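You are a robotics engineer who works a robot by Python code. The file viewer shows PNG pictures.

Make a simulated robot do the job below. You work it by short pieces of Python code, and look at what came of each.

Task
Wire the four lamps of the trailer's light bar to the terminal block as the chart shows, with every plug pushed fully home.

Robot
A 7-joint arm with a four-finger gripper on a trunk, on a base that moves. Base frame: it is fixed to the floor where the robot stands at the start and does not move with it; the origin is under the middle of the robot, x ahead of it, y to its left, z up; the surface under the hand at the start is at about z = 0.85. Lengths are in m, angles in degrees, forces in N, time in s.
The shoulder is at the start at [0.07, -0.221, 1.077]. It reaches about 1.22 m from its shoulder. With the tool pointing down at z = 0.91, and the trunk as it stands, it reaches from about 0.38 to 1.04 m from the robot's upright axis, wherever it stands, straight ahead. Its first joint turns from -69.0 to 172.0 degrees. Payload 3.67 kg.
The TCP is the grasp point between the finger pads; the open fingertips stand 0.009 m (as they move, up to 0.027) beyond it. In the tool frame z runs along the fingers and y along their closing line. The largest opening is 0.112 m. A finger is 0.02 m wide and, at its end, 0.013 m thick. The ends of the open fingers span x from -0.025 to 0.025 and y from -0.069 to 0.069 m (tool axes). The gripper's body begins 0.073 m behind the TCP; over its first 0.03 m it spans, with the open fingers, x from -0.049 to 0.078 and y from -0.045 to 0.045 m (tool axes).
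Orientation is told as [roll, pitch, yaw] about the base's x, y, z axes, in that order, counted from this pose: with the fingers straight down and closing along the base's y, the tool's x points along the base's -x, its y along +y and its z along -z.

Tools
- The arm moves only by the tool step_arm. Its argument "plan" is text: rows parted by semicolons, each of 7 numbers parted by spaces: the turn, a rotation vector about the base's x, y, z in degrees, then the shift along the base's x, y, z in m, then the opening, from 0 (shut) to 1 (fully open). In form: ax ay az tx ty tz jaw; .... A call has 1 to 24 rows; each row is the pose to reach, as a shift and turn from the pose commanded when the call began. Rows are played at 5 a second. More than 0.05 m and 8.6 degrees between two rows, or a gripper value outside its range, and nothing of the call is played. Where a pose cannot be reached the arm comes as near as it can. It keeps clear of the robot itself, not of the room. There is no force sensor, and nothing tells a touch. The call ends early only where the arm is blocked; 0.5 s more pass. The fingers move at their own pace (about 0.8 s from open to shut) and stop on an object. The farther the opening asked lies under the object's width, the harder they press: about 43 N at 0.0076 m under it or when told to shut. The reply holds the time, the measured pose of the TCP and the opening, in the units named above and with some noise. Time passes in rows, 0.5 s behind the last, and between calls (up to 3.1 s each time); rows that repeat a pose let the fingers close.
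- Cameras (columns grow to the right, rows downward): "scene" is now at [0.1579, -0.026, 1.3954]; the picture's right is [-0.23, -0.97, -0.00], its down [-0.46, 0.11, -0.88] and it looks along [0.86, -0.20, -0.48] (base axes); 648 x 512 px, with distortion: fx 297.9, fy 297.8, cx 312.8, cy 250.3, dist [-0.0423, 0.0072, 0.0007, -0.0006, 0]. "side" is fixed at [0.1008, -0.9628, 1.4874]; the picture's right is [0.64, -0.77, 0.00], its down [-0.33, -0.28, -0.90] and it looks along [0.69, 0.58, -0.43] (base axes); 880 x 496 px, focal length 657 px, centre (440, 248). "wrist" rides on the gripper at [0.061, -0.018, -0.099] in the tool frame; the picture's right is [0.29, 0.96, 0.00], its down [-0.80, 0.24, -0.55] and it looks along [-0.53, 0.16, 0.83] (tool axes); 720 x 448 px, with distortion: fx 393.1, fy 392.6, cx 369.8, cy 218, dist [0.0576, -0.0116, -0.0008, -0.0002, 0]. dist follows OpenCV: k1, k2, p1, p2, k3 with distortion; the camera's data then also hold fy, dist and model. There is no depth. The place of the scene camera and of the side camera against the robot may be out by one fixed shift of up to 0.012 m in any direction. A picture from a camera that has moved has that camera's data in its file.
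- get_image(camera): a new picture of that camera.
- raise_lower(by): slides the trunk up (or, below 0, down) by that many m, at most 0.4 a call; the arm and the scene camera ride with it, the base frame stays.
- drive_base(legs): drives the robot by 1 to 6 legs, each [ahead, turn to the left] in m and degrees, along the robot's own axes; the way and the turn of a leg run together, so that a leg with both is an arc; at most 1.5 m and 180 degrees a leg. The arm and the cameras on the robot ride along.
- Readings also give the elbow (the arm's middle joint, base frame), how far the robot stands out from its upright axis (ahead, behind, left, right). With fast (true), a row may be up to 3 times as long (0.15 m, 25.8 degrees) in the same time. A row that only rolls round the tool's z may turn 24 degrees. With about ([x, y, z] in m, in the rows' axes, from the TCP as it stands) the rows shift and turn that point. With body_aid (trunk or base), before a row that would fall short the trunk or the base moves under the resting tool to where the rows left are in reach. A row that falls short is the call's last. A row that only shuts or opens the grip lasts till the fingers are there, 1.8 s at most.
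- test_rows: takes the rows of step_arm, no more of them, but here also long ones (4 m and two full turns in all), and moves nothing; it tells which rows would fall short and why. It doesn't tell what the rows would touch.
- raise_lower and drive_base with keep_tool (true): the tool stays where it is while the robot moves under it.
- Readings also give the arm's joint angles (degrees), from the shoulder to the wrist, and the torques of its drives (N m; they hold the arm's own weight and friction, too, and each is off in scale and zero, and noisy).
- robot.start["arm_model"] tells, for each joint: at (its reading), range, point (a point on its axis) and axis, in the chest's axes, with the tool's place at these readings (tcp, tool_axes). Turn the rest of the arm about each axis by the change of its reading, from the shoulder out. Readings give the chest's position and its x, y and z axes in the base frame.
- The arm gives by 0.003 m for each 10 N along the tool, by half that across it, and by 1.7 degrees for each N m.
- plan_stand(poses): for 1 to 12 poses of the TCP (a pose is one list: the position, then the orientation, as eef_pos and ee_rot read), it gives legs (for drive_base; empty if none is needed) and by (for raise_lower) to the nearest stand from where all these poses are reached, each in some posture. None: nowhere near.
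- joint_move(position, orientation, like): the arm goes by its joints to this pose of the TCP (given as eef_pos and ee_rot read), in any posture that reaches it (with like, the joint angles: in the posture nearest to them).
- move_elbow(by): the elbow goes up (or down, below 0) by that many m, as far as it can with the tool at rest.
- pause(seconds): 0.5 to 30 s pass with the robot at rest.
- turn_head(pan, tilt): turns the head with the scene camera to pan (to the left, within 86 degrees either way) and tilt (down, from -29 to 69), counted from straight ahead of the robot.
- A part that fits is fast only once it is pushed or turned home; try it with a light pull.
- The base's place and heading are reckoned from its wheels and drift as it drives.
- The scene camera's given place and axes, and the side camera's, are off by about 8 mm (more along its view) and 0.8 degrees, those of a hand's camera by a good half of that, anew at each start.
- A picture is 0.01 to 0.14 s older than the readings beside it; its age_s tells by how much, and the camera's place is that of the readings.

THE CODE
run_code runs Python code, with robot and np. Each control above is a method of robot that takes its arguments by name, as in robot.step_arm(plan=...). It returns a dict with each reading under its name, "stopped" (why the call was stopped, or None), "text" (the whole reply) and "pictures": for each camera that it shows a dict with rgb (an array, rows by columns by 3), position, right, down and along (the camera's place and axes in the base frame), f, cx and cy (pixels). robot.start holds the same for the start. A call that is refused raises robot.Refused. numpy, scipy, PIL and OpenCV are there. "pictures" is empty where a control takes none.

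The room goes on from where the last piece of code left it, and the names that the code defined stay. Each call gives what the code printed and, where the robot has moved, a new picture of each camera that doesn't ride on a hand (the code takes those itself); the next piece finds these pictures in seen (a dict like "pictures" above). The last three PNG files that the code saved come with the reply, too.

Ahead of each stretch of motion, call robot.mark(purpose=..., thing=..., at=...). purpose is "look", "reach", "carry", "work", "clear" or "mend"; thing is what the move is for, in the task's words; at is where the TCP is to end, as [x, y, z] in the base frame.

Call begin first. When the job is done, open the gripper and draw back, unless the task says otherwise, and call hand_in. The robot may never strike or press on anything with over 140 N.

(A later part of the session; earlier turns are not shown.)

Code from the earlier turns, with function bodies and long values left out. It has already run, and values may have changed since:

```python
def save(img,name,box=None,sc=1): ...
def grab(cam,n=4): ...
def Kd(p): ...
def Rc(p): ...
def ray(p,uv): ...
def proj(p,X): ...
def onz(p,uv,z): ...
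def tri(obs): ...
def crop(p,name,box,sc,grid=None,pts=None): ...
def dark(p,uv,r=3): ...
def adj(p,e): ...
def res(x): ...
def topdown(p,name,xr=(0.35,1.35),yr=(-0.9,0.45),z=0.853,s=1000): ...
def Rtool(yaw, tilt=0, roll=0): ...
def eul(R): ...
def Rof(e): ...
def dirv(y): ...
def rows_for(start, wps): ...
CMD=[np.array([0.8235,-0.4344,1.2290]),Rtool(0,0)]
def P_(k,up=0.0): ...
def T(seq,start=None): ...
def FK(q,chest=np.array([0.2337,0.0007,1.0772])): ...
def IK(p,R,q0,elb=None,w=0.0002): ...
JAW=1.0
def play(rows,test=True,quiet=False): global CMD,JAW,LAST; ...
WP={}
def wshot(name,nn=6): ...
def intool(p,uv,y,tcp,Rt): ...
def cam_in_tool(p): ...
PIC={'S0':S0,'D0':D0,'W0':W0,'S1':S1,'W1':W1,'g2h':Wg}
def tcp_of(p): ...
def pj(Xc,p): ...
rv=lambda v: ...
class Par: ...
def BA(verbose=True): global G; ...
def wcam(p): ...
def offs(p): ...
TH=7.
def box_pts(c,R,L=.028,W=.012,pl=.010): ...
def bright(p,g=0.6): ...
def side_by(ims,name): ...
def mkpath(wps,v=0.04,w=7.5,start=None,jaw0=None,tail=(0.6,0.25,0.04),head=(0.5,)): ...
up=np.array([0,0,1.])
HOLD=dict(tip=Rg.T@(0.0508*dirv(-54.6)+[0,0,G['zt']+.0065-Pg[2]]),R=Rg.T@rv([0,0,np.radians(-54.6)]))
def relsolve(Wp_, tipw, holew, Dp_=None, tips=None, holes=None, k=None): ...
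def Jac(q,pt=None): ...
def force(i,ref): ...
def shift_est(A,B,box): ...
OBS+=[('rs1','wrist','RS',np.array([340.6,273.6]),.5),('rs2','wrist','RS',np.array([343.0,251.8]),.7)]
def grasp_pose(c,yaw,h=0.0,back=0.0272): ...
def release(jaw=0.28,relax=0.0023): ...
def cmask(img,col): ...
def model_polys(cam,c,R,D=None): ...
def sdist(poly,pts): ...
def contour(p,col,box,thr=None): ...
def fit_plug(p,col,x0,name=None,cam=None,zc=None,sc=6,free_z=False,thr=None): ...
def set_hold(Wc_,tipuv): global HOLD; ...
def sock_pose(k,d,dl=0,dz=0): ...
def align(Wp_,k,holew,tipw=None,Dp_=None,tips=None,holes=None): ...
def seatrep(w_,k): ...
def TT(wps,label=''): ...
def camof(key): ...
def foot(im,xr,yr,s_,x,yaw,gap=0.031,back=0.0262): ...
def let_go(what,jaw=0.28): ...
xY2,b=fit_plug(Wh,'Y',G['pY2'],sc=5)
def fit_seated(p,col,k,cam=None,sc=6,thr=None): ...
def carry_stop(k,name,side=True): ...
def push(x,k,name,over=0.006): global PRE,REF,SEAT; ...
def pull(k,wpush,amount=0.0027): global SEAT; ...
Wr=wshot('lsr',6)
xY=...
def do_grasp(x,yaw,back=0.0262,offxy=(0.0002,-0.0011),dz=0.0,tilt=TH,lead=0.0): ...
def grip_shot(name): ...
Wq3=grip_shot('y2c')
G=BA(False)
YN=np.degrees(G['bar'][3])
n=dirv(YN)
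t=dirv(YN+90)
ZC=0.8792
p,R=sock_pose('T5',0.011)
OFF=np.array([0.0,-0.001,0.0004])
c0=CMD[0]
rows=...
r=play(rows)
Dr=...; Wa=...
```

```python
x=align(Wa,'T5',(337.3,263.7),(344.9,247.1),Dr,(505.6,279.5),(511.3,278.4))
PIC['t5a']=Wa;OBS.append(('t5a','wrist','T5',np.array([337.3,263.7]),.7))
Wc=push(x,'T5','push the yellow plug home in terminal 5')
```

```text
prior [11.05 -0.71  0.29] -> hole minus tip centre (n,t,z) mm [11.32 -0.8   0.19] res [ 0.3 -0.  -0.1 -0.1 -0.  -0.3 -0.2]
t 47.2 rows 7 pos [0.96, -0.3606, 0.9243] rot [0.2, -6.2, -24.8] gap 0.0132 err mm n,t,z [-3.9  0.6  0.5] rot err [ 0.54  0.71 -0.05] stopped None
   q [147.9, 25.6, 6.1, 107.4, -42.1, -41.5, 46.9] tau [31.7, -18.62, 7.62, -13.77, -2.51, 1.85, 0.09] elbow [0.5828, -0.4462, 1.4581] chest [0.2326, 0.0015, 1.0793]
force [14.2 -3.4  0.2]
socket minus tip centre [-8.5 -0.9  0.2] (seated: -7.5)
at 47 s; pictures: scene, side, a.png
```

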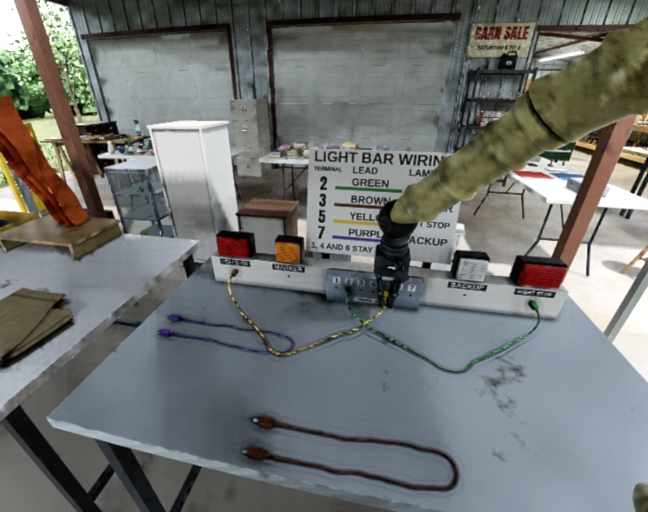

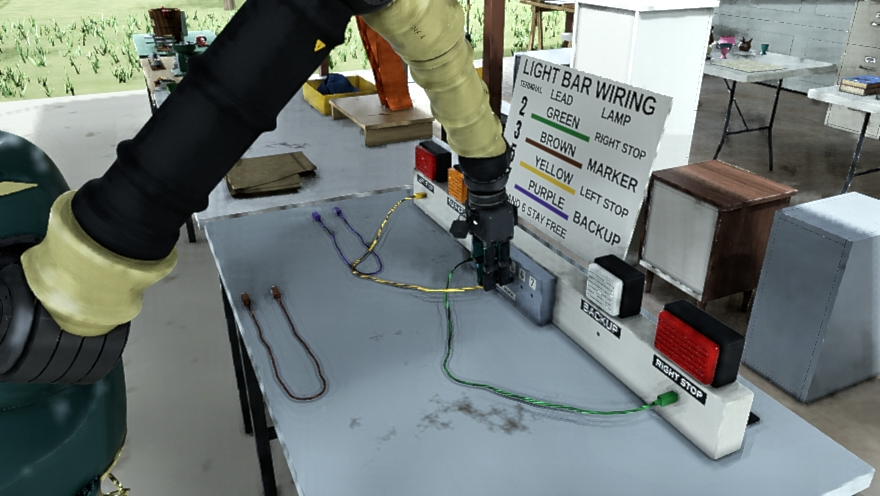

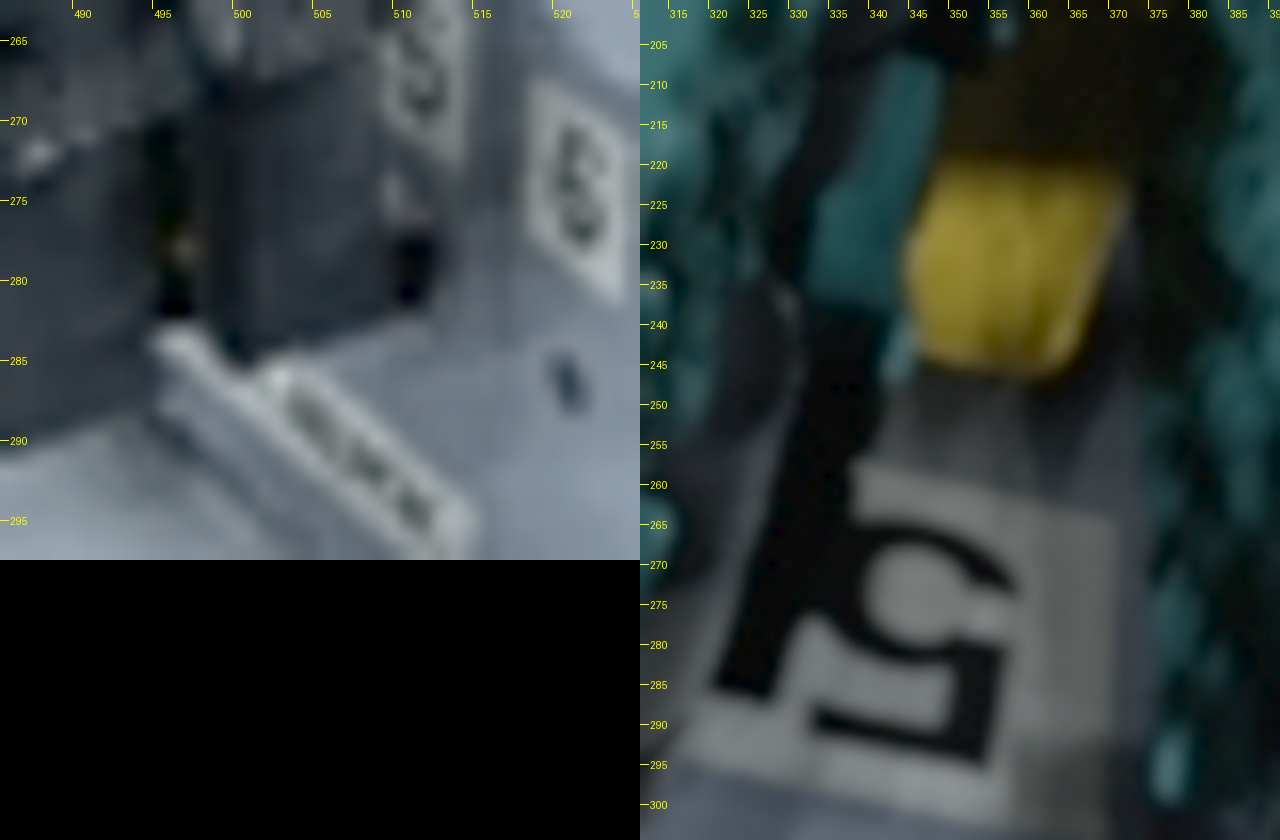

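```python
Wf=pull('T5',Wc)
S2=grab('scene',8);S2a=adj(S2,G['scene']);topdown(S2a,'b.png',(0.75,1.25),(-0.45,0.3),G['zt']+.003,1800)
xP1,im=fit_plug(S2,'P',G['pP1'],cam=S2a,sc=10);xP2,im2=fit_plug(S2,'P',G['pP2'],cam=S2a,sc=10);side_by([im,im2],'c.png')
```

```text
t 47.9 rows 3 pos [0.9589, -0.3614, 0.9237] rot [0.2, -7.2, -24.7] gap 0.0132 err mm n,t,z [ 2.6 -0.6 -0.1] rot err [ 0.13 -0.2   0.05] stopped None
   q [148.4, 25.1, 5.5, 108.3, -42.6, -40.0, 47.7] tau [29.12, -19.2, 9.46, -5.36, 0.62, -1.27, 0.0] elbow [0.5813, -0.44, 1.4589] chest [0.2342, 0.0, 1.0779]
force [-6.8 -2.   3.6]
socket minus tip centre [-9.4 -0.4  0.1] (seated: -7.5)
face shift px (array([-0.1 ,  0.82]), 0.979) plug shift (array([0.11, 0.05]), 0.998)
fit [1.0224 0.2016] yaw 108.95 grow 0.55 rms 1.05 20
fit [1.0225 0.2045] yaw 67.52 grow 1.12 rms 0.65 35
at 48 s; pictures: scene, side, a.png, b.png, c.png
```

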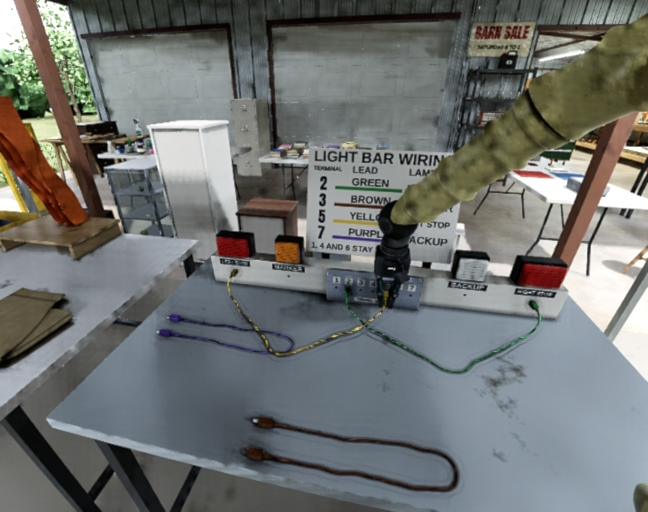

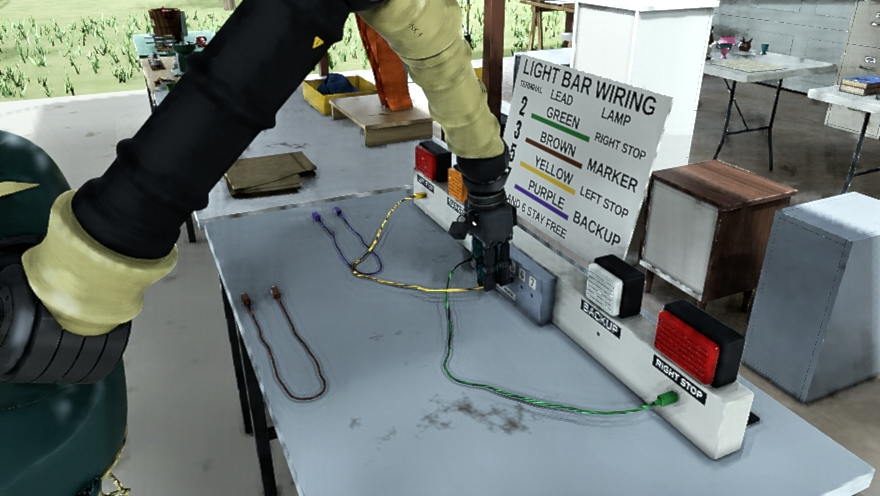

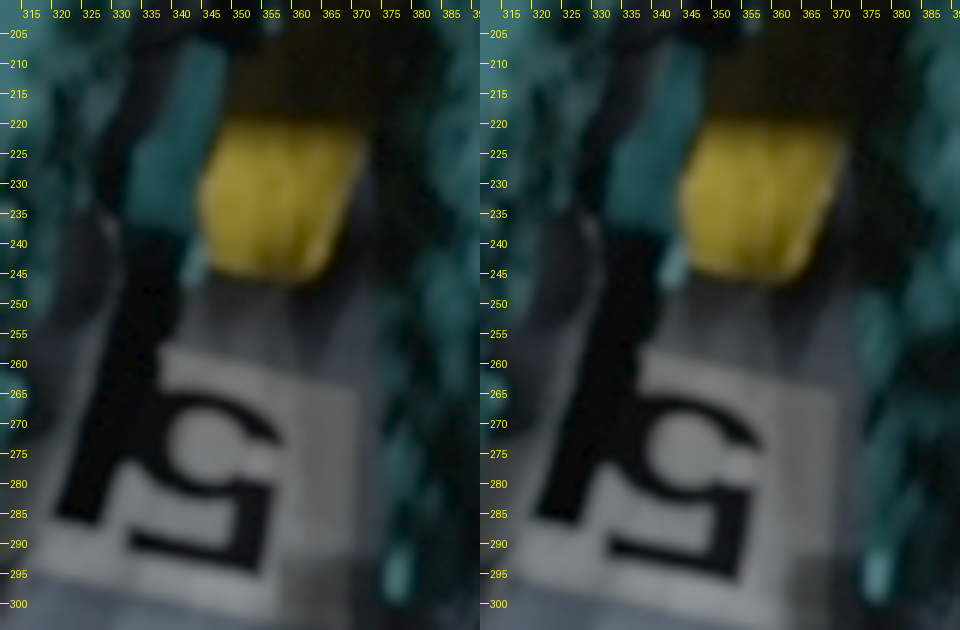

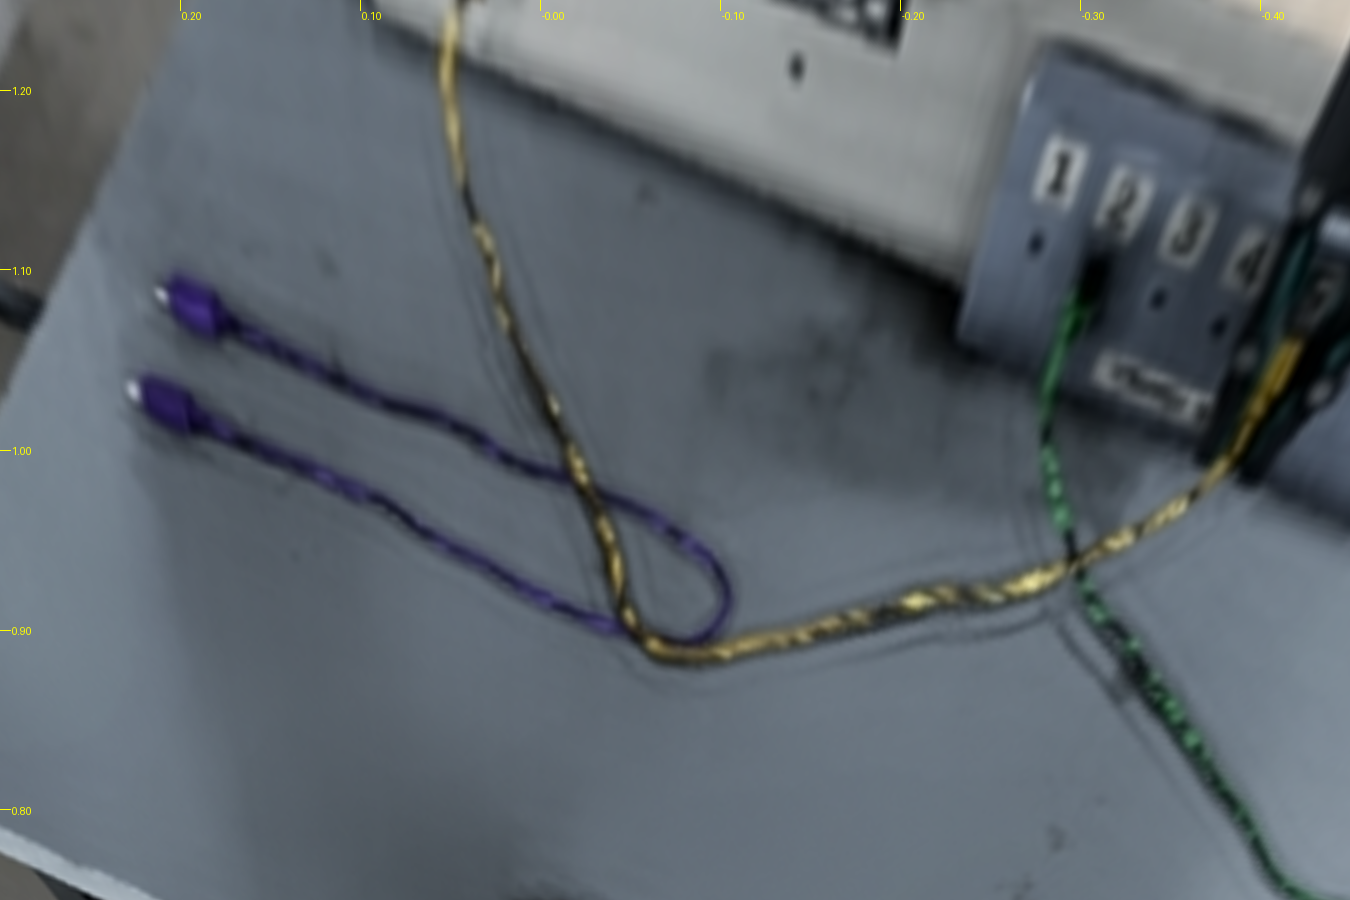

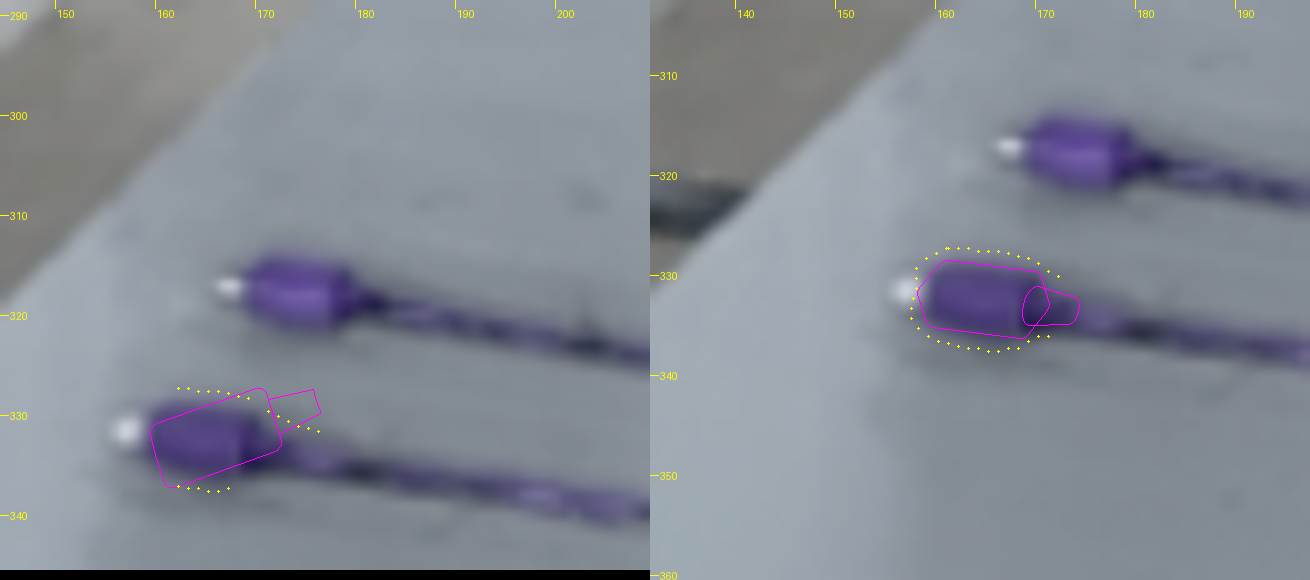

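```python
c=onz(S2a,(174.3,318),G['zt']+.0065);xP1=np.array([c[0],c[1],np.radians(66)]);print(xP1)
r=play(let_go('yellow plug in terminal 5'),quiet=True)
Wr=wshot('t5r',8)
p,R=grasp_pose(xP1,66,0.026,back=0.0262);OFF=np.array([0.0,-0.0005,0.0004]);c0=CMD[0]
robot.mark(purpose='reach',thing='purple lead, first plug',at=[float(v) for v in grasp_pose(xP1,66)[0]])
r=play(mkpath([(c0*0.7+p*0.3-0.02*n+0.04*up,Rtool(3,TH),0.28),(c0*0.15+p*0.85-0.008*n+0.03*up,Rtool(55,TH),0.28),(p-OFF,R,0.28)],v=0.045,w=8))
if r:
    Wh=wshot('p1h');print(offs(Wh));xP,b=fit_plug(Wh,'P',xP1)
    side_by([fit_seated(Wr,'Y','T5'),b],'a.png')
    side_by([crop(bright(WP[k]),None,(305,140,405,275),7,10) for k in('t2r','t5r')],'b.png')
```

```text
[1.0743 0.1897 1.1519]
t 49.2 rows 4 pos [0.9511, -0.3556, 0.9534] rot [0.2, -7.2, -24.7] gap 0.0309 err mm n,t,z [ 0.3  1.4 -0.4] rot err [ 0.13 -0.2   0.05] stopped None
t 52.7 rows 15 pos [1.0643, 0.1666, 0.9056] rot [0.1, -7.0, 66.1] gap 0.0309 err mm n,t,z [0.4 0.6 0.6] rot err [0.04 0.09 0.11] stopped None
   q [119.1, 0.7, 49.2, 75.6, -45.5, -57.9, -13.2] tau [40.25, 7.37, 16.45, -7.12, 0.03, 0.19, 0.01] elbow [0.768, -0.1973, 1.3096] chest [0.2344, 0.0013, 1.0762]
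(array([0.0008, 0.0002, 0.0007]), array([-0.055 ,  0.1407,  0.0885]))
fit [1.077  0.1906] yaw 66.23 grow 0.11 rms 0.83 170
T5 gap mm 0.16 roll -1 lat 0.41 grow 0.05 0.1
at 53 s; pictures: scene, side, a.png, b.png
```

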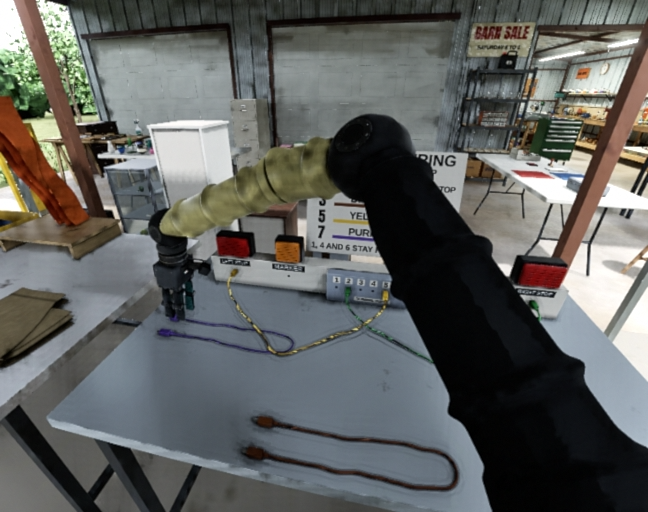

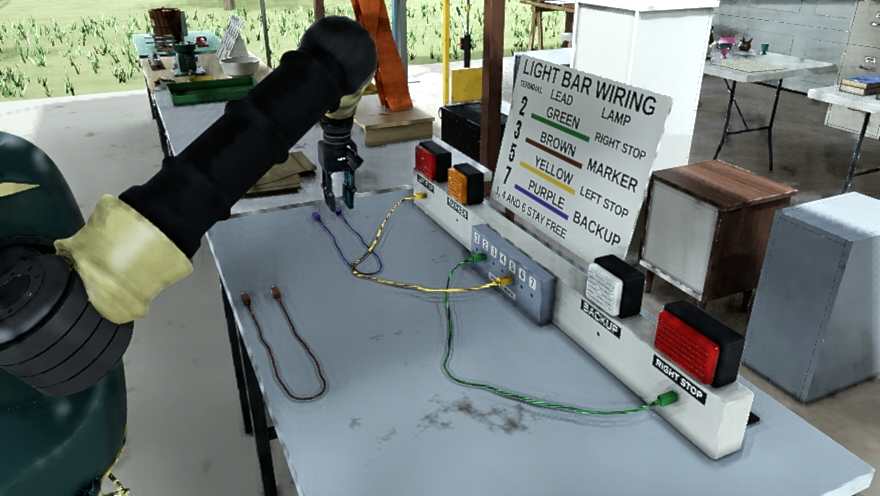

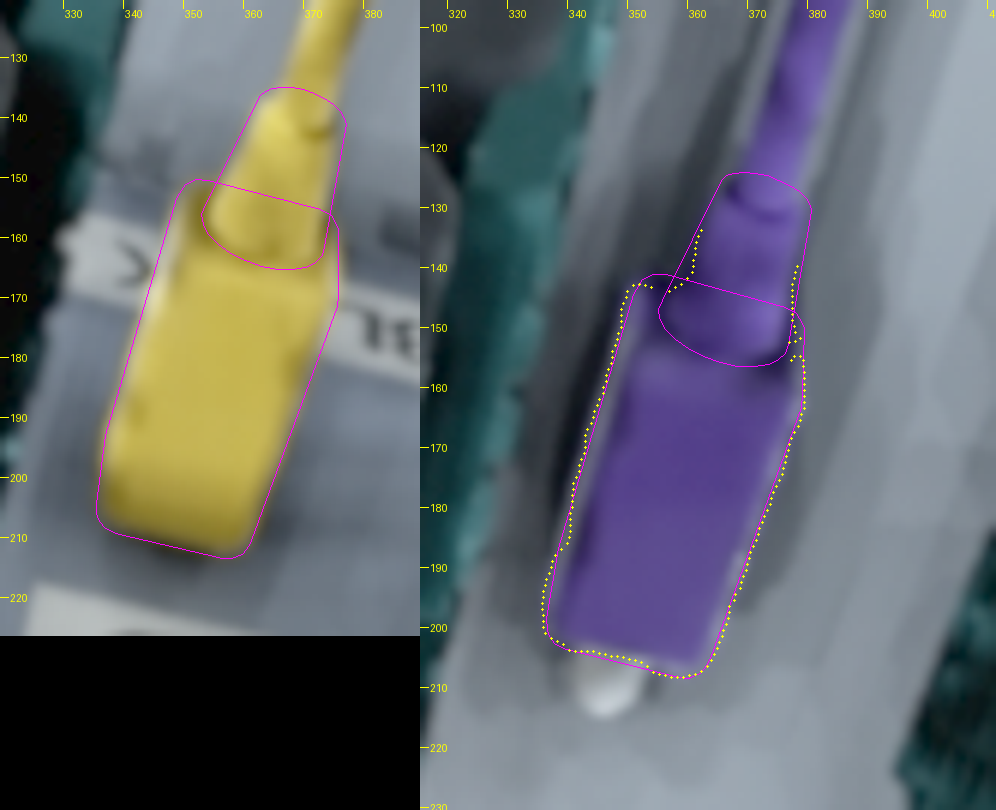

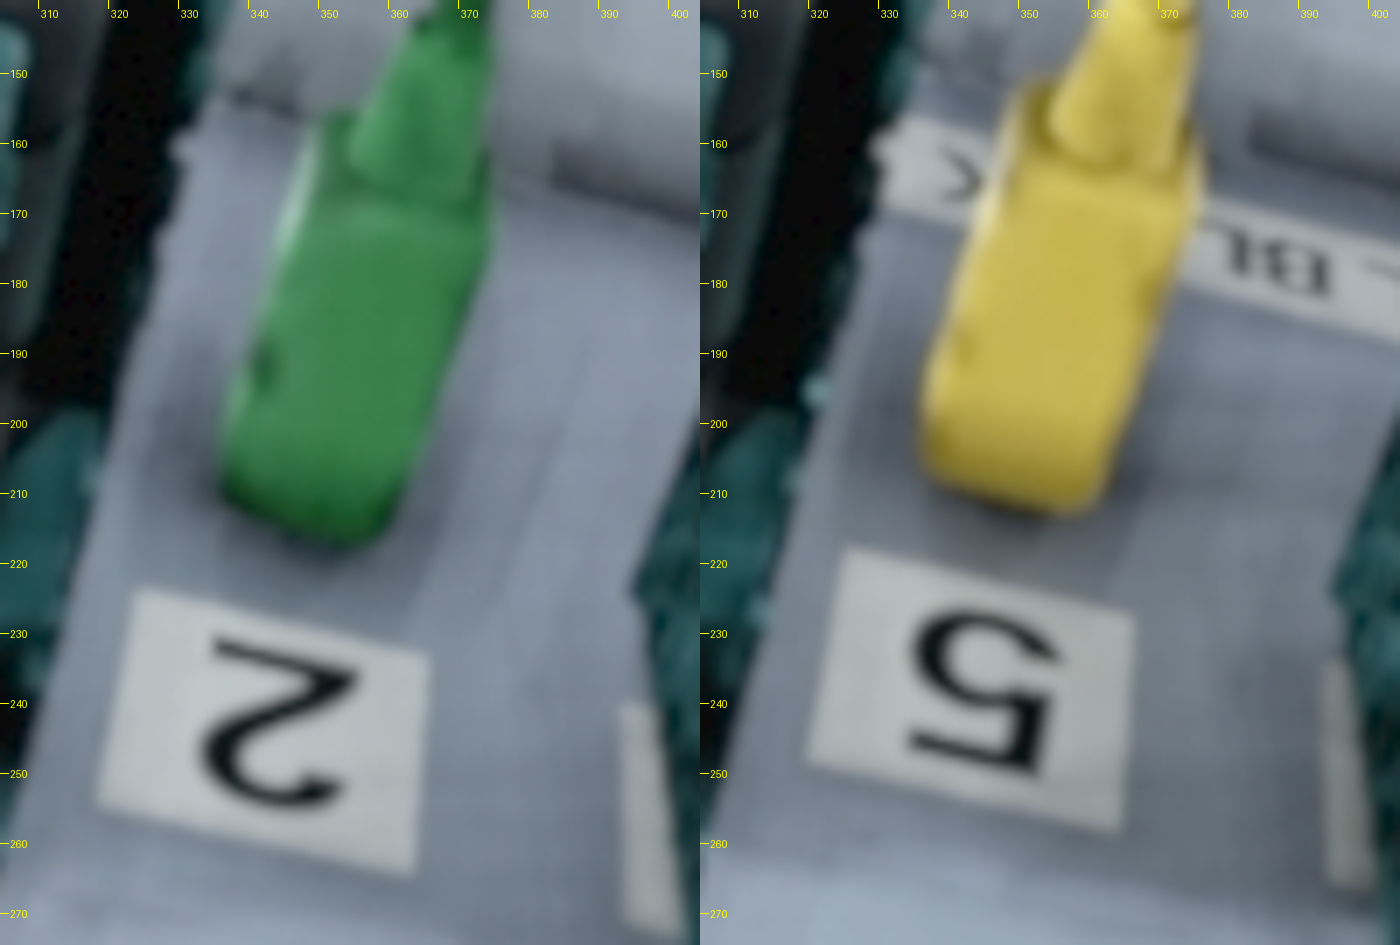

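```python
r=do_grasp(xP,66.2,back=0.0268,offxy=(0.0005,0.0))
Wq4=grip_shot('p1c')
```

```text
t 54.1 rows 4 pos [1.0658, 0.1663, 0.8808] rot [0.2, -6.9, 66.0] gap 0.0131 err mm n,t,z [0.  0.3 1.6] rot err [-0.01  0.22 -0.18] stopped None
   q [117.3, 0.5, 48.8, 75.5, -46.9, -56.5, -12.7] tau [40.32, 5.81, 16.79, -7.45, 0.08, 0.15, -0.07] elbow [0.7747, -0.1979, 1.2943] chest [0.2333, 0.0008, 1.0785]
(array([0.0002, 0.0003, 0.0013]), array([-0.0537,  0.1845, -0.1602])) [1.0658 0.1664 0.8805]
at 54 s; pictures: scene, side, a.png
```

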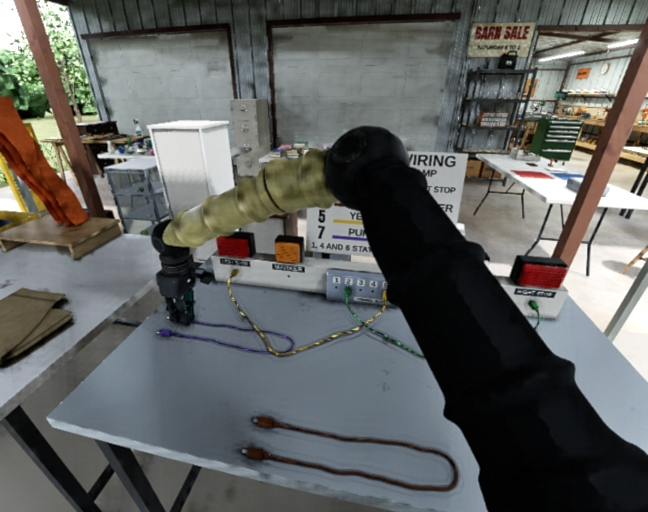

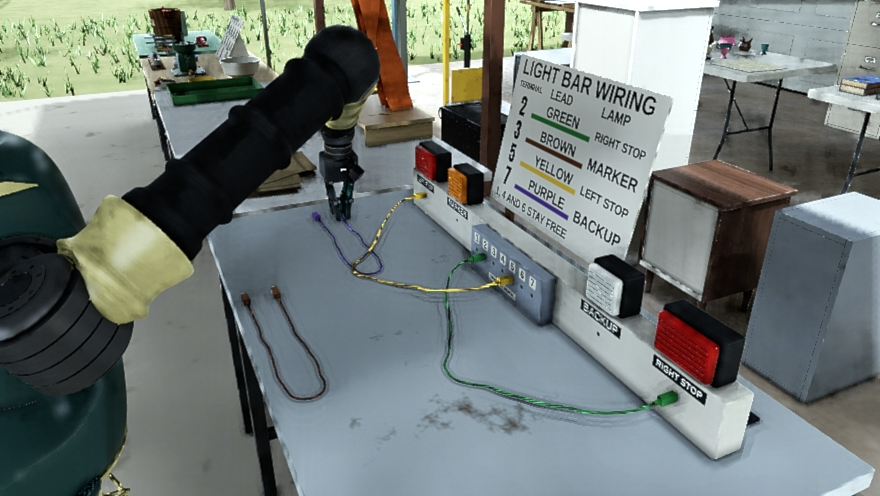

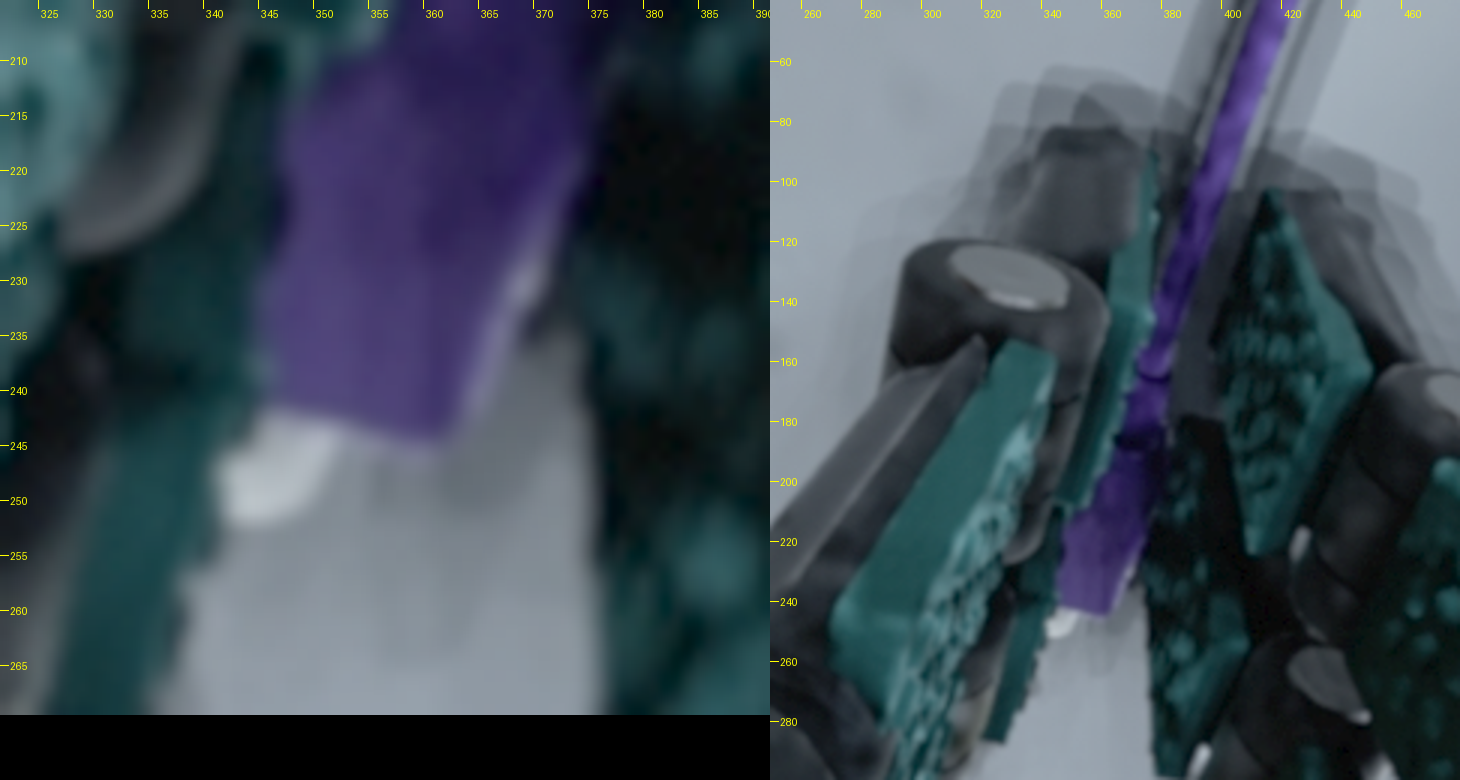

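```python
set_hold(Wq4,(345.0,246.7))
def NT(a,b,z): return a*n+b*t+z*up
c0=CMD[0];print(c0@n,c0@t)
pB,RB=sock_pose('BK',0.011);OFF=np.array([0.0,-0.0006,0.0002])
robot.mark(purpose='carry',thing='purple plug to the BACKUP socket',at=[float(v) for v in sock_pose('BK',0)[0]])
wps=[(NT(0.897,0.592,0.98),Rtool(60,TH),0),(NT(0.895,0.56,1.12),Rtool(42,TH),0),(NT(0.90,0.45,1.19),Rtool(22,TH),0)]
wps2=[(NT(0.925,0.22,1.14),Rtool(0,TH),0),(NT(0.975,-0.04,1.0),Rtool(-17,TH),0),(pB-OFF-0.028*n+0.016*t+0.012*up,Rtool(YN+2,HOLD['tilt']),0),(pB-OFF-0.008*n+0.001*up,RB,0),(pB-OFF,RB,0)]
TT(wps+wps2)
r=play(mkpath(wps,v=0.045,tail=(0.6,)))
S2=grab('scene',4);D=grab('side',4);crop(S2,'a.png',(130,130,420,400),4,20);crop(D,'b.png',(250,20,520,320),4,20)
```

```text
hold {'tip': array([-0.0452, -0.0001,  0.0304]), 'tilt': np.float64(6.876227039216503), 'uv': array([345. , 246.7]), 'zg': np.float64(0.8805435198796794)}
0.8984731880012865 0.5966256963422765
 every row is in reach
t 56.7 rows 10 pos [1.0046, 0.0335, 1.187] rot [0.0, -7.1, 22.0] gap 0.0131 err mm n,t,z [-1.5  0.7 -3. ] rot err [ 0.04 -0.09 -0.  ] stopped None
   q [145.2, 10.1, 44.4, 84.1, -33.8, -70.5, 21.7] tau [32.04, 4.01, 13.0, -10.4, 0.0, 0.1, -0.09] elbow [0.6201, -0.2868, 1.4859] chest [0.2336, 0.0007, 1.0781]
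at 58 s; pictures: scene, side, a.png, b.png
```

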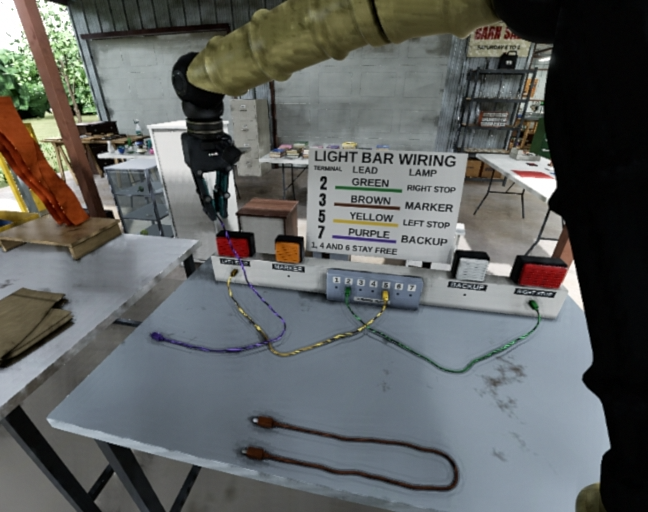

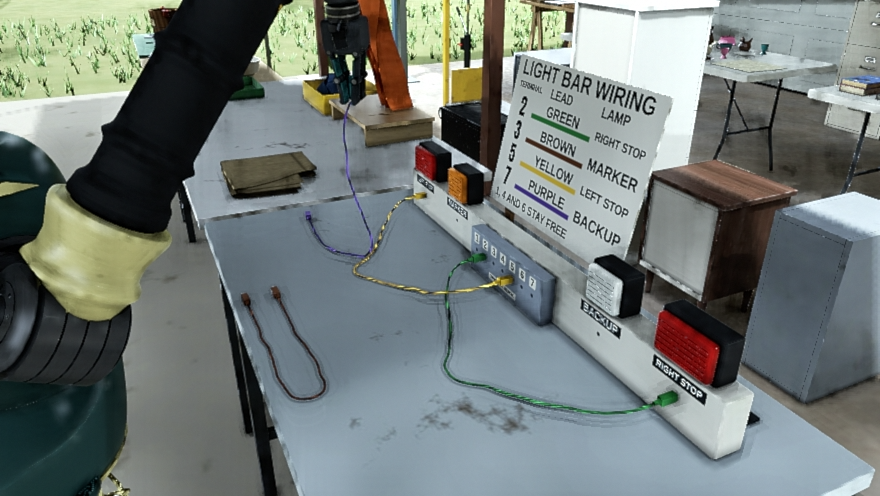

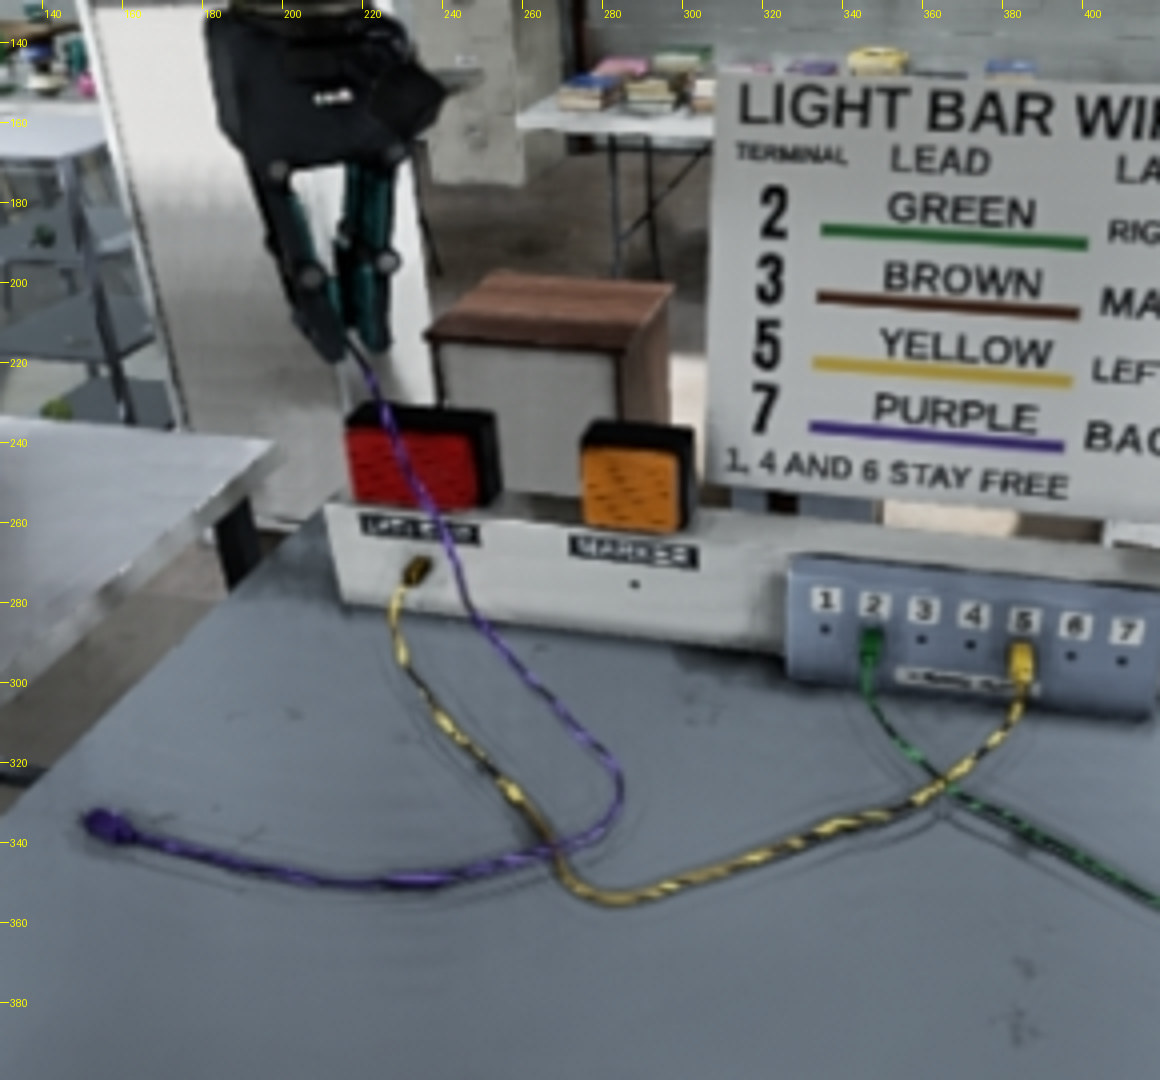

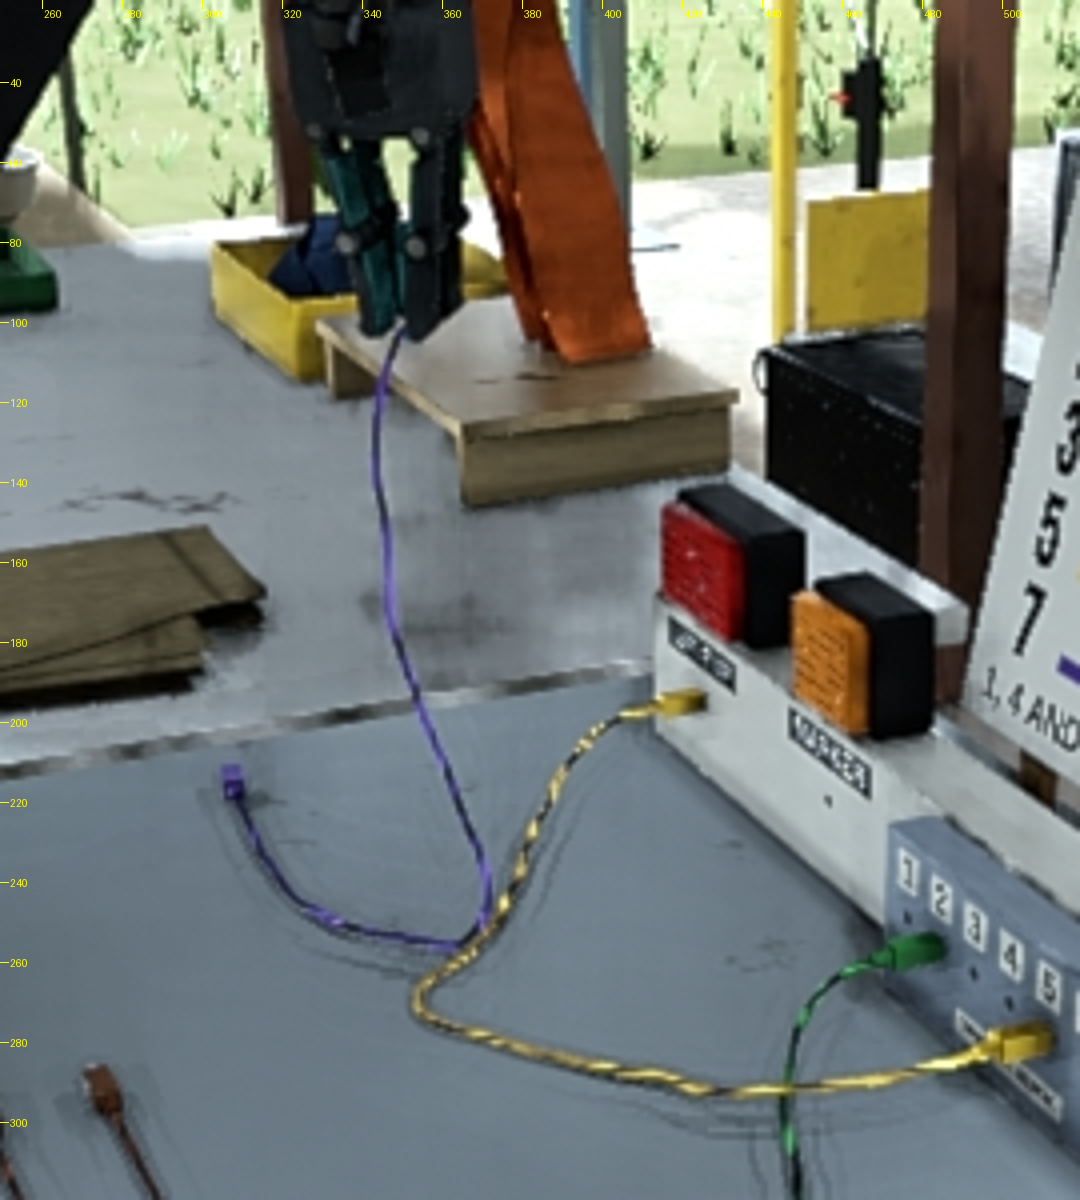

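```python
S2a=adj(S2,G['scene']);Da=adj(D,G['side'])
def poly(pts,m=20): 
    pts=np.array(pts,float);return np.concatenate([np.linspace(a,b,m,endpoint=False) for a,b in zip(pts[:-1],pts[1:])])
sp=poly([(310,220),(316,236),(324,246),(335,251),(350,254),(364,255.5),(369,251),(371.5,242),(368,230),(360,211),(350,186)])
sy=poly([(410,197),(399,203),(390,212),(382,228),(376,245),(370,253),(362,261),(354,267),(355,273),(365,277),(390,284)])
for nm,cur,pts in [('P',sp,[(190,346),(215,350),(240,349),(258,344.5),(268,342),(278,337),(284,327),(280,317),(262,300)]),('Y',sy,[(240,310),(257,327),(264,336),(268,343),(272,350),(285,354)])]:
    for uv in pts:
        rs=[tri([(S2a,uv),(Da,q)]) for q in cur];i=int(np.argmin([r_[1][0]+ (0.05 if r_[0][2]<0.845 else 0) for r_ in rs]));X=rs[i][0];print(nm,uv,cur[i].round(0),round(X@n,3),round(X@t,3),round(X[2],3),rs[i][1])
```

```text
P (190, 346) [314. 231.] 0.814 0.525 0.858 [0.0002, 0.0002]
P (215, 350) [319. 240.] 0.806 0.454 0.867 [0.0001, 0.0001]
P (240, 349) [318. 238.] 0.785 0.378 0.909 [0.0, 0.0]
P (258, 344.5) [348. 254.] 0.841 0.362 0.868 [0.0, 0.0]
P (268, 342) [354. 254.] 0.846 0.339 0.875 [0.0, 0.0]
P (278, 337) [364. 255.] 0.863 0.32 0.879 [0.0001, 0.0001]
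P (284, 327) [370. 246.] 0.873 0.307 0.903 [0.0002, 0.0002]
P (280, 317) [368. 231.] 0.873 0.315 0.933 [0.0, 0.0]
P (262, 300) [356. 202.] 0.863 0.35 0.984 [0.0001, 0.0001]
Y (240, 310) [382. 228.] 0.952 0.456 0.867 [0.0003, 0.0003]
Y (257, 327) [374. 247.] 0.91 0.392 0.855 [0.0, 0.0]
Y (264, 336) [368. 255.] 0.885 0.364 0.853 [0.0002, 0.0002]
Y (268, 343) [362. 261.] 0.866 0.347 0.851 [0.0001, 0.0001]
Y (272, 350) [355. 266.] 0.846 0.331 0.852 [0.0002, 0.0002]
Y (285, 354) [358. 274.] 0.842 0.298 0.85 [0.0, 0.0]
at 58 s; pictures: none, as the robot has not moved
```

```python
rows=mkpath(wps2,v=0.043);print(len(rows))
r=play(rows)
if r: Wa,Dr=carry_stop('BK','bka')
```

```text
19
t 61.7 rows 19 pos [0.8788, -0.5615, 0.9233] rot [-0.1, -6.9, -24.9] gap 0.0131 err mm n,t,z [ 0.7 -0.4 -0.9] rot err [-0.1   0.02 -0.18] stopped None
   q [161.1, 46.2, -5.9, 108.5, -58.0, -49.1, 39.6] tau [22.01, -39.02, 16.35, -5.86, -0.26, 0.15, -0.03] elbow [0.4516, -0.5987, 1.4017] chest [0.2334, 0.0005, 1.078]
(array([ 0.0007, -0.0002, -0.0014]), array([-0.0903,  0.0781, -0.1671]))
[[338.1781 264.7728]
 [345.     246.7   ]] [[597.7101 333.4385]
 [592.0125 335.7669]]
at 62 s; pictures: scene, side, a.png
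```

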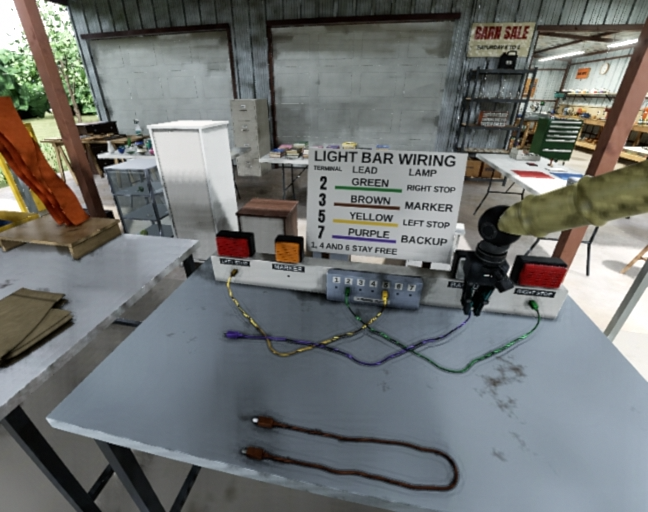

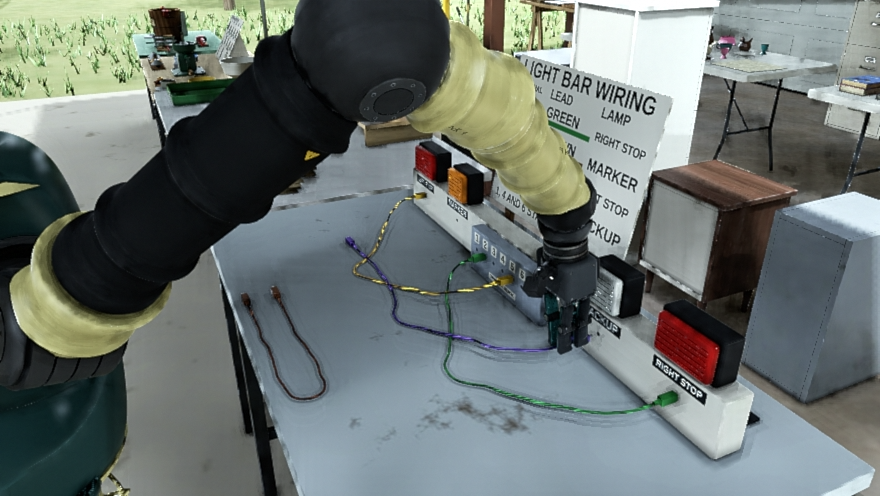

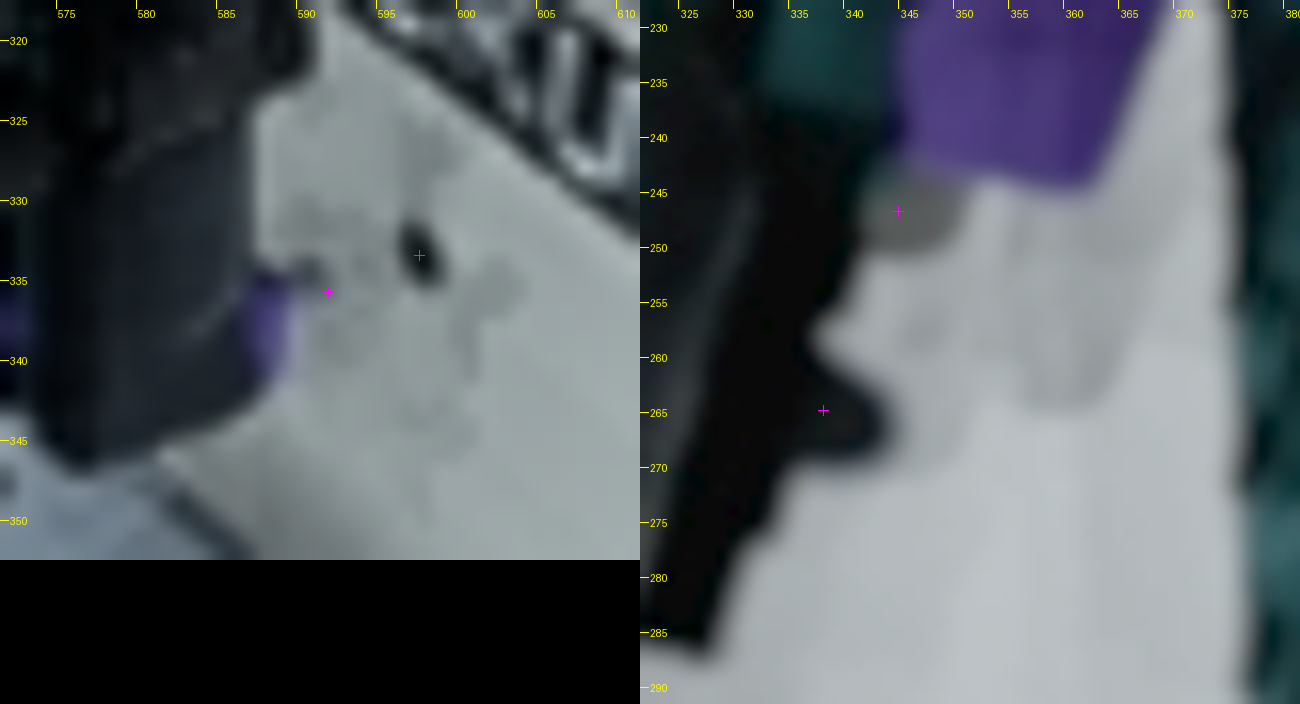

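```python
x=align(Wa,'BK',(337.7,265.1),(345.1,246.4))
PIC['bka']=Wa;OBS.append(('bka','wrist','BK',np.array([337.7,265.1]),.7))
x[2]-=0.2
Wc=push(x,'BK','push the purple plug home in BACKUP',over=0.0065)
```

```text
prior [10.52 -0.44  1.65] -> hole minus tip centre (n,t,z) mm [10.81 -0.61  1.8 ] res [ 0.3 -0.1  0.2  0.  -0.1]
t 63.3 rows 7 pos [0.8957, -0.5692, 0.9266] rot [-0.1, -6.0, -24.8] gap 0.0131 err mm n,t,z [-5.7  0.3  0.8] rot err [ 0.28  0.84 -0.08] stopped None
   q [158.5, 47.0, -3.4, 104.7, -56.6, -51.6, 37.5] tau [25.98, -41.62, 20.7, -12.56, -2.75, 2.6, -0.07] elbow [0.4661, -0.6003, 1.3912] chest [0.2321, -0.0009, 1.0766]
force [13.4 -1.9  4.3]
socket minus tip centre [-8.1  0.3 -0.6] (seated: -7.5)
at 64 s; pictures: scene, side, a.png
```

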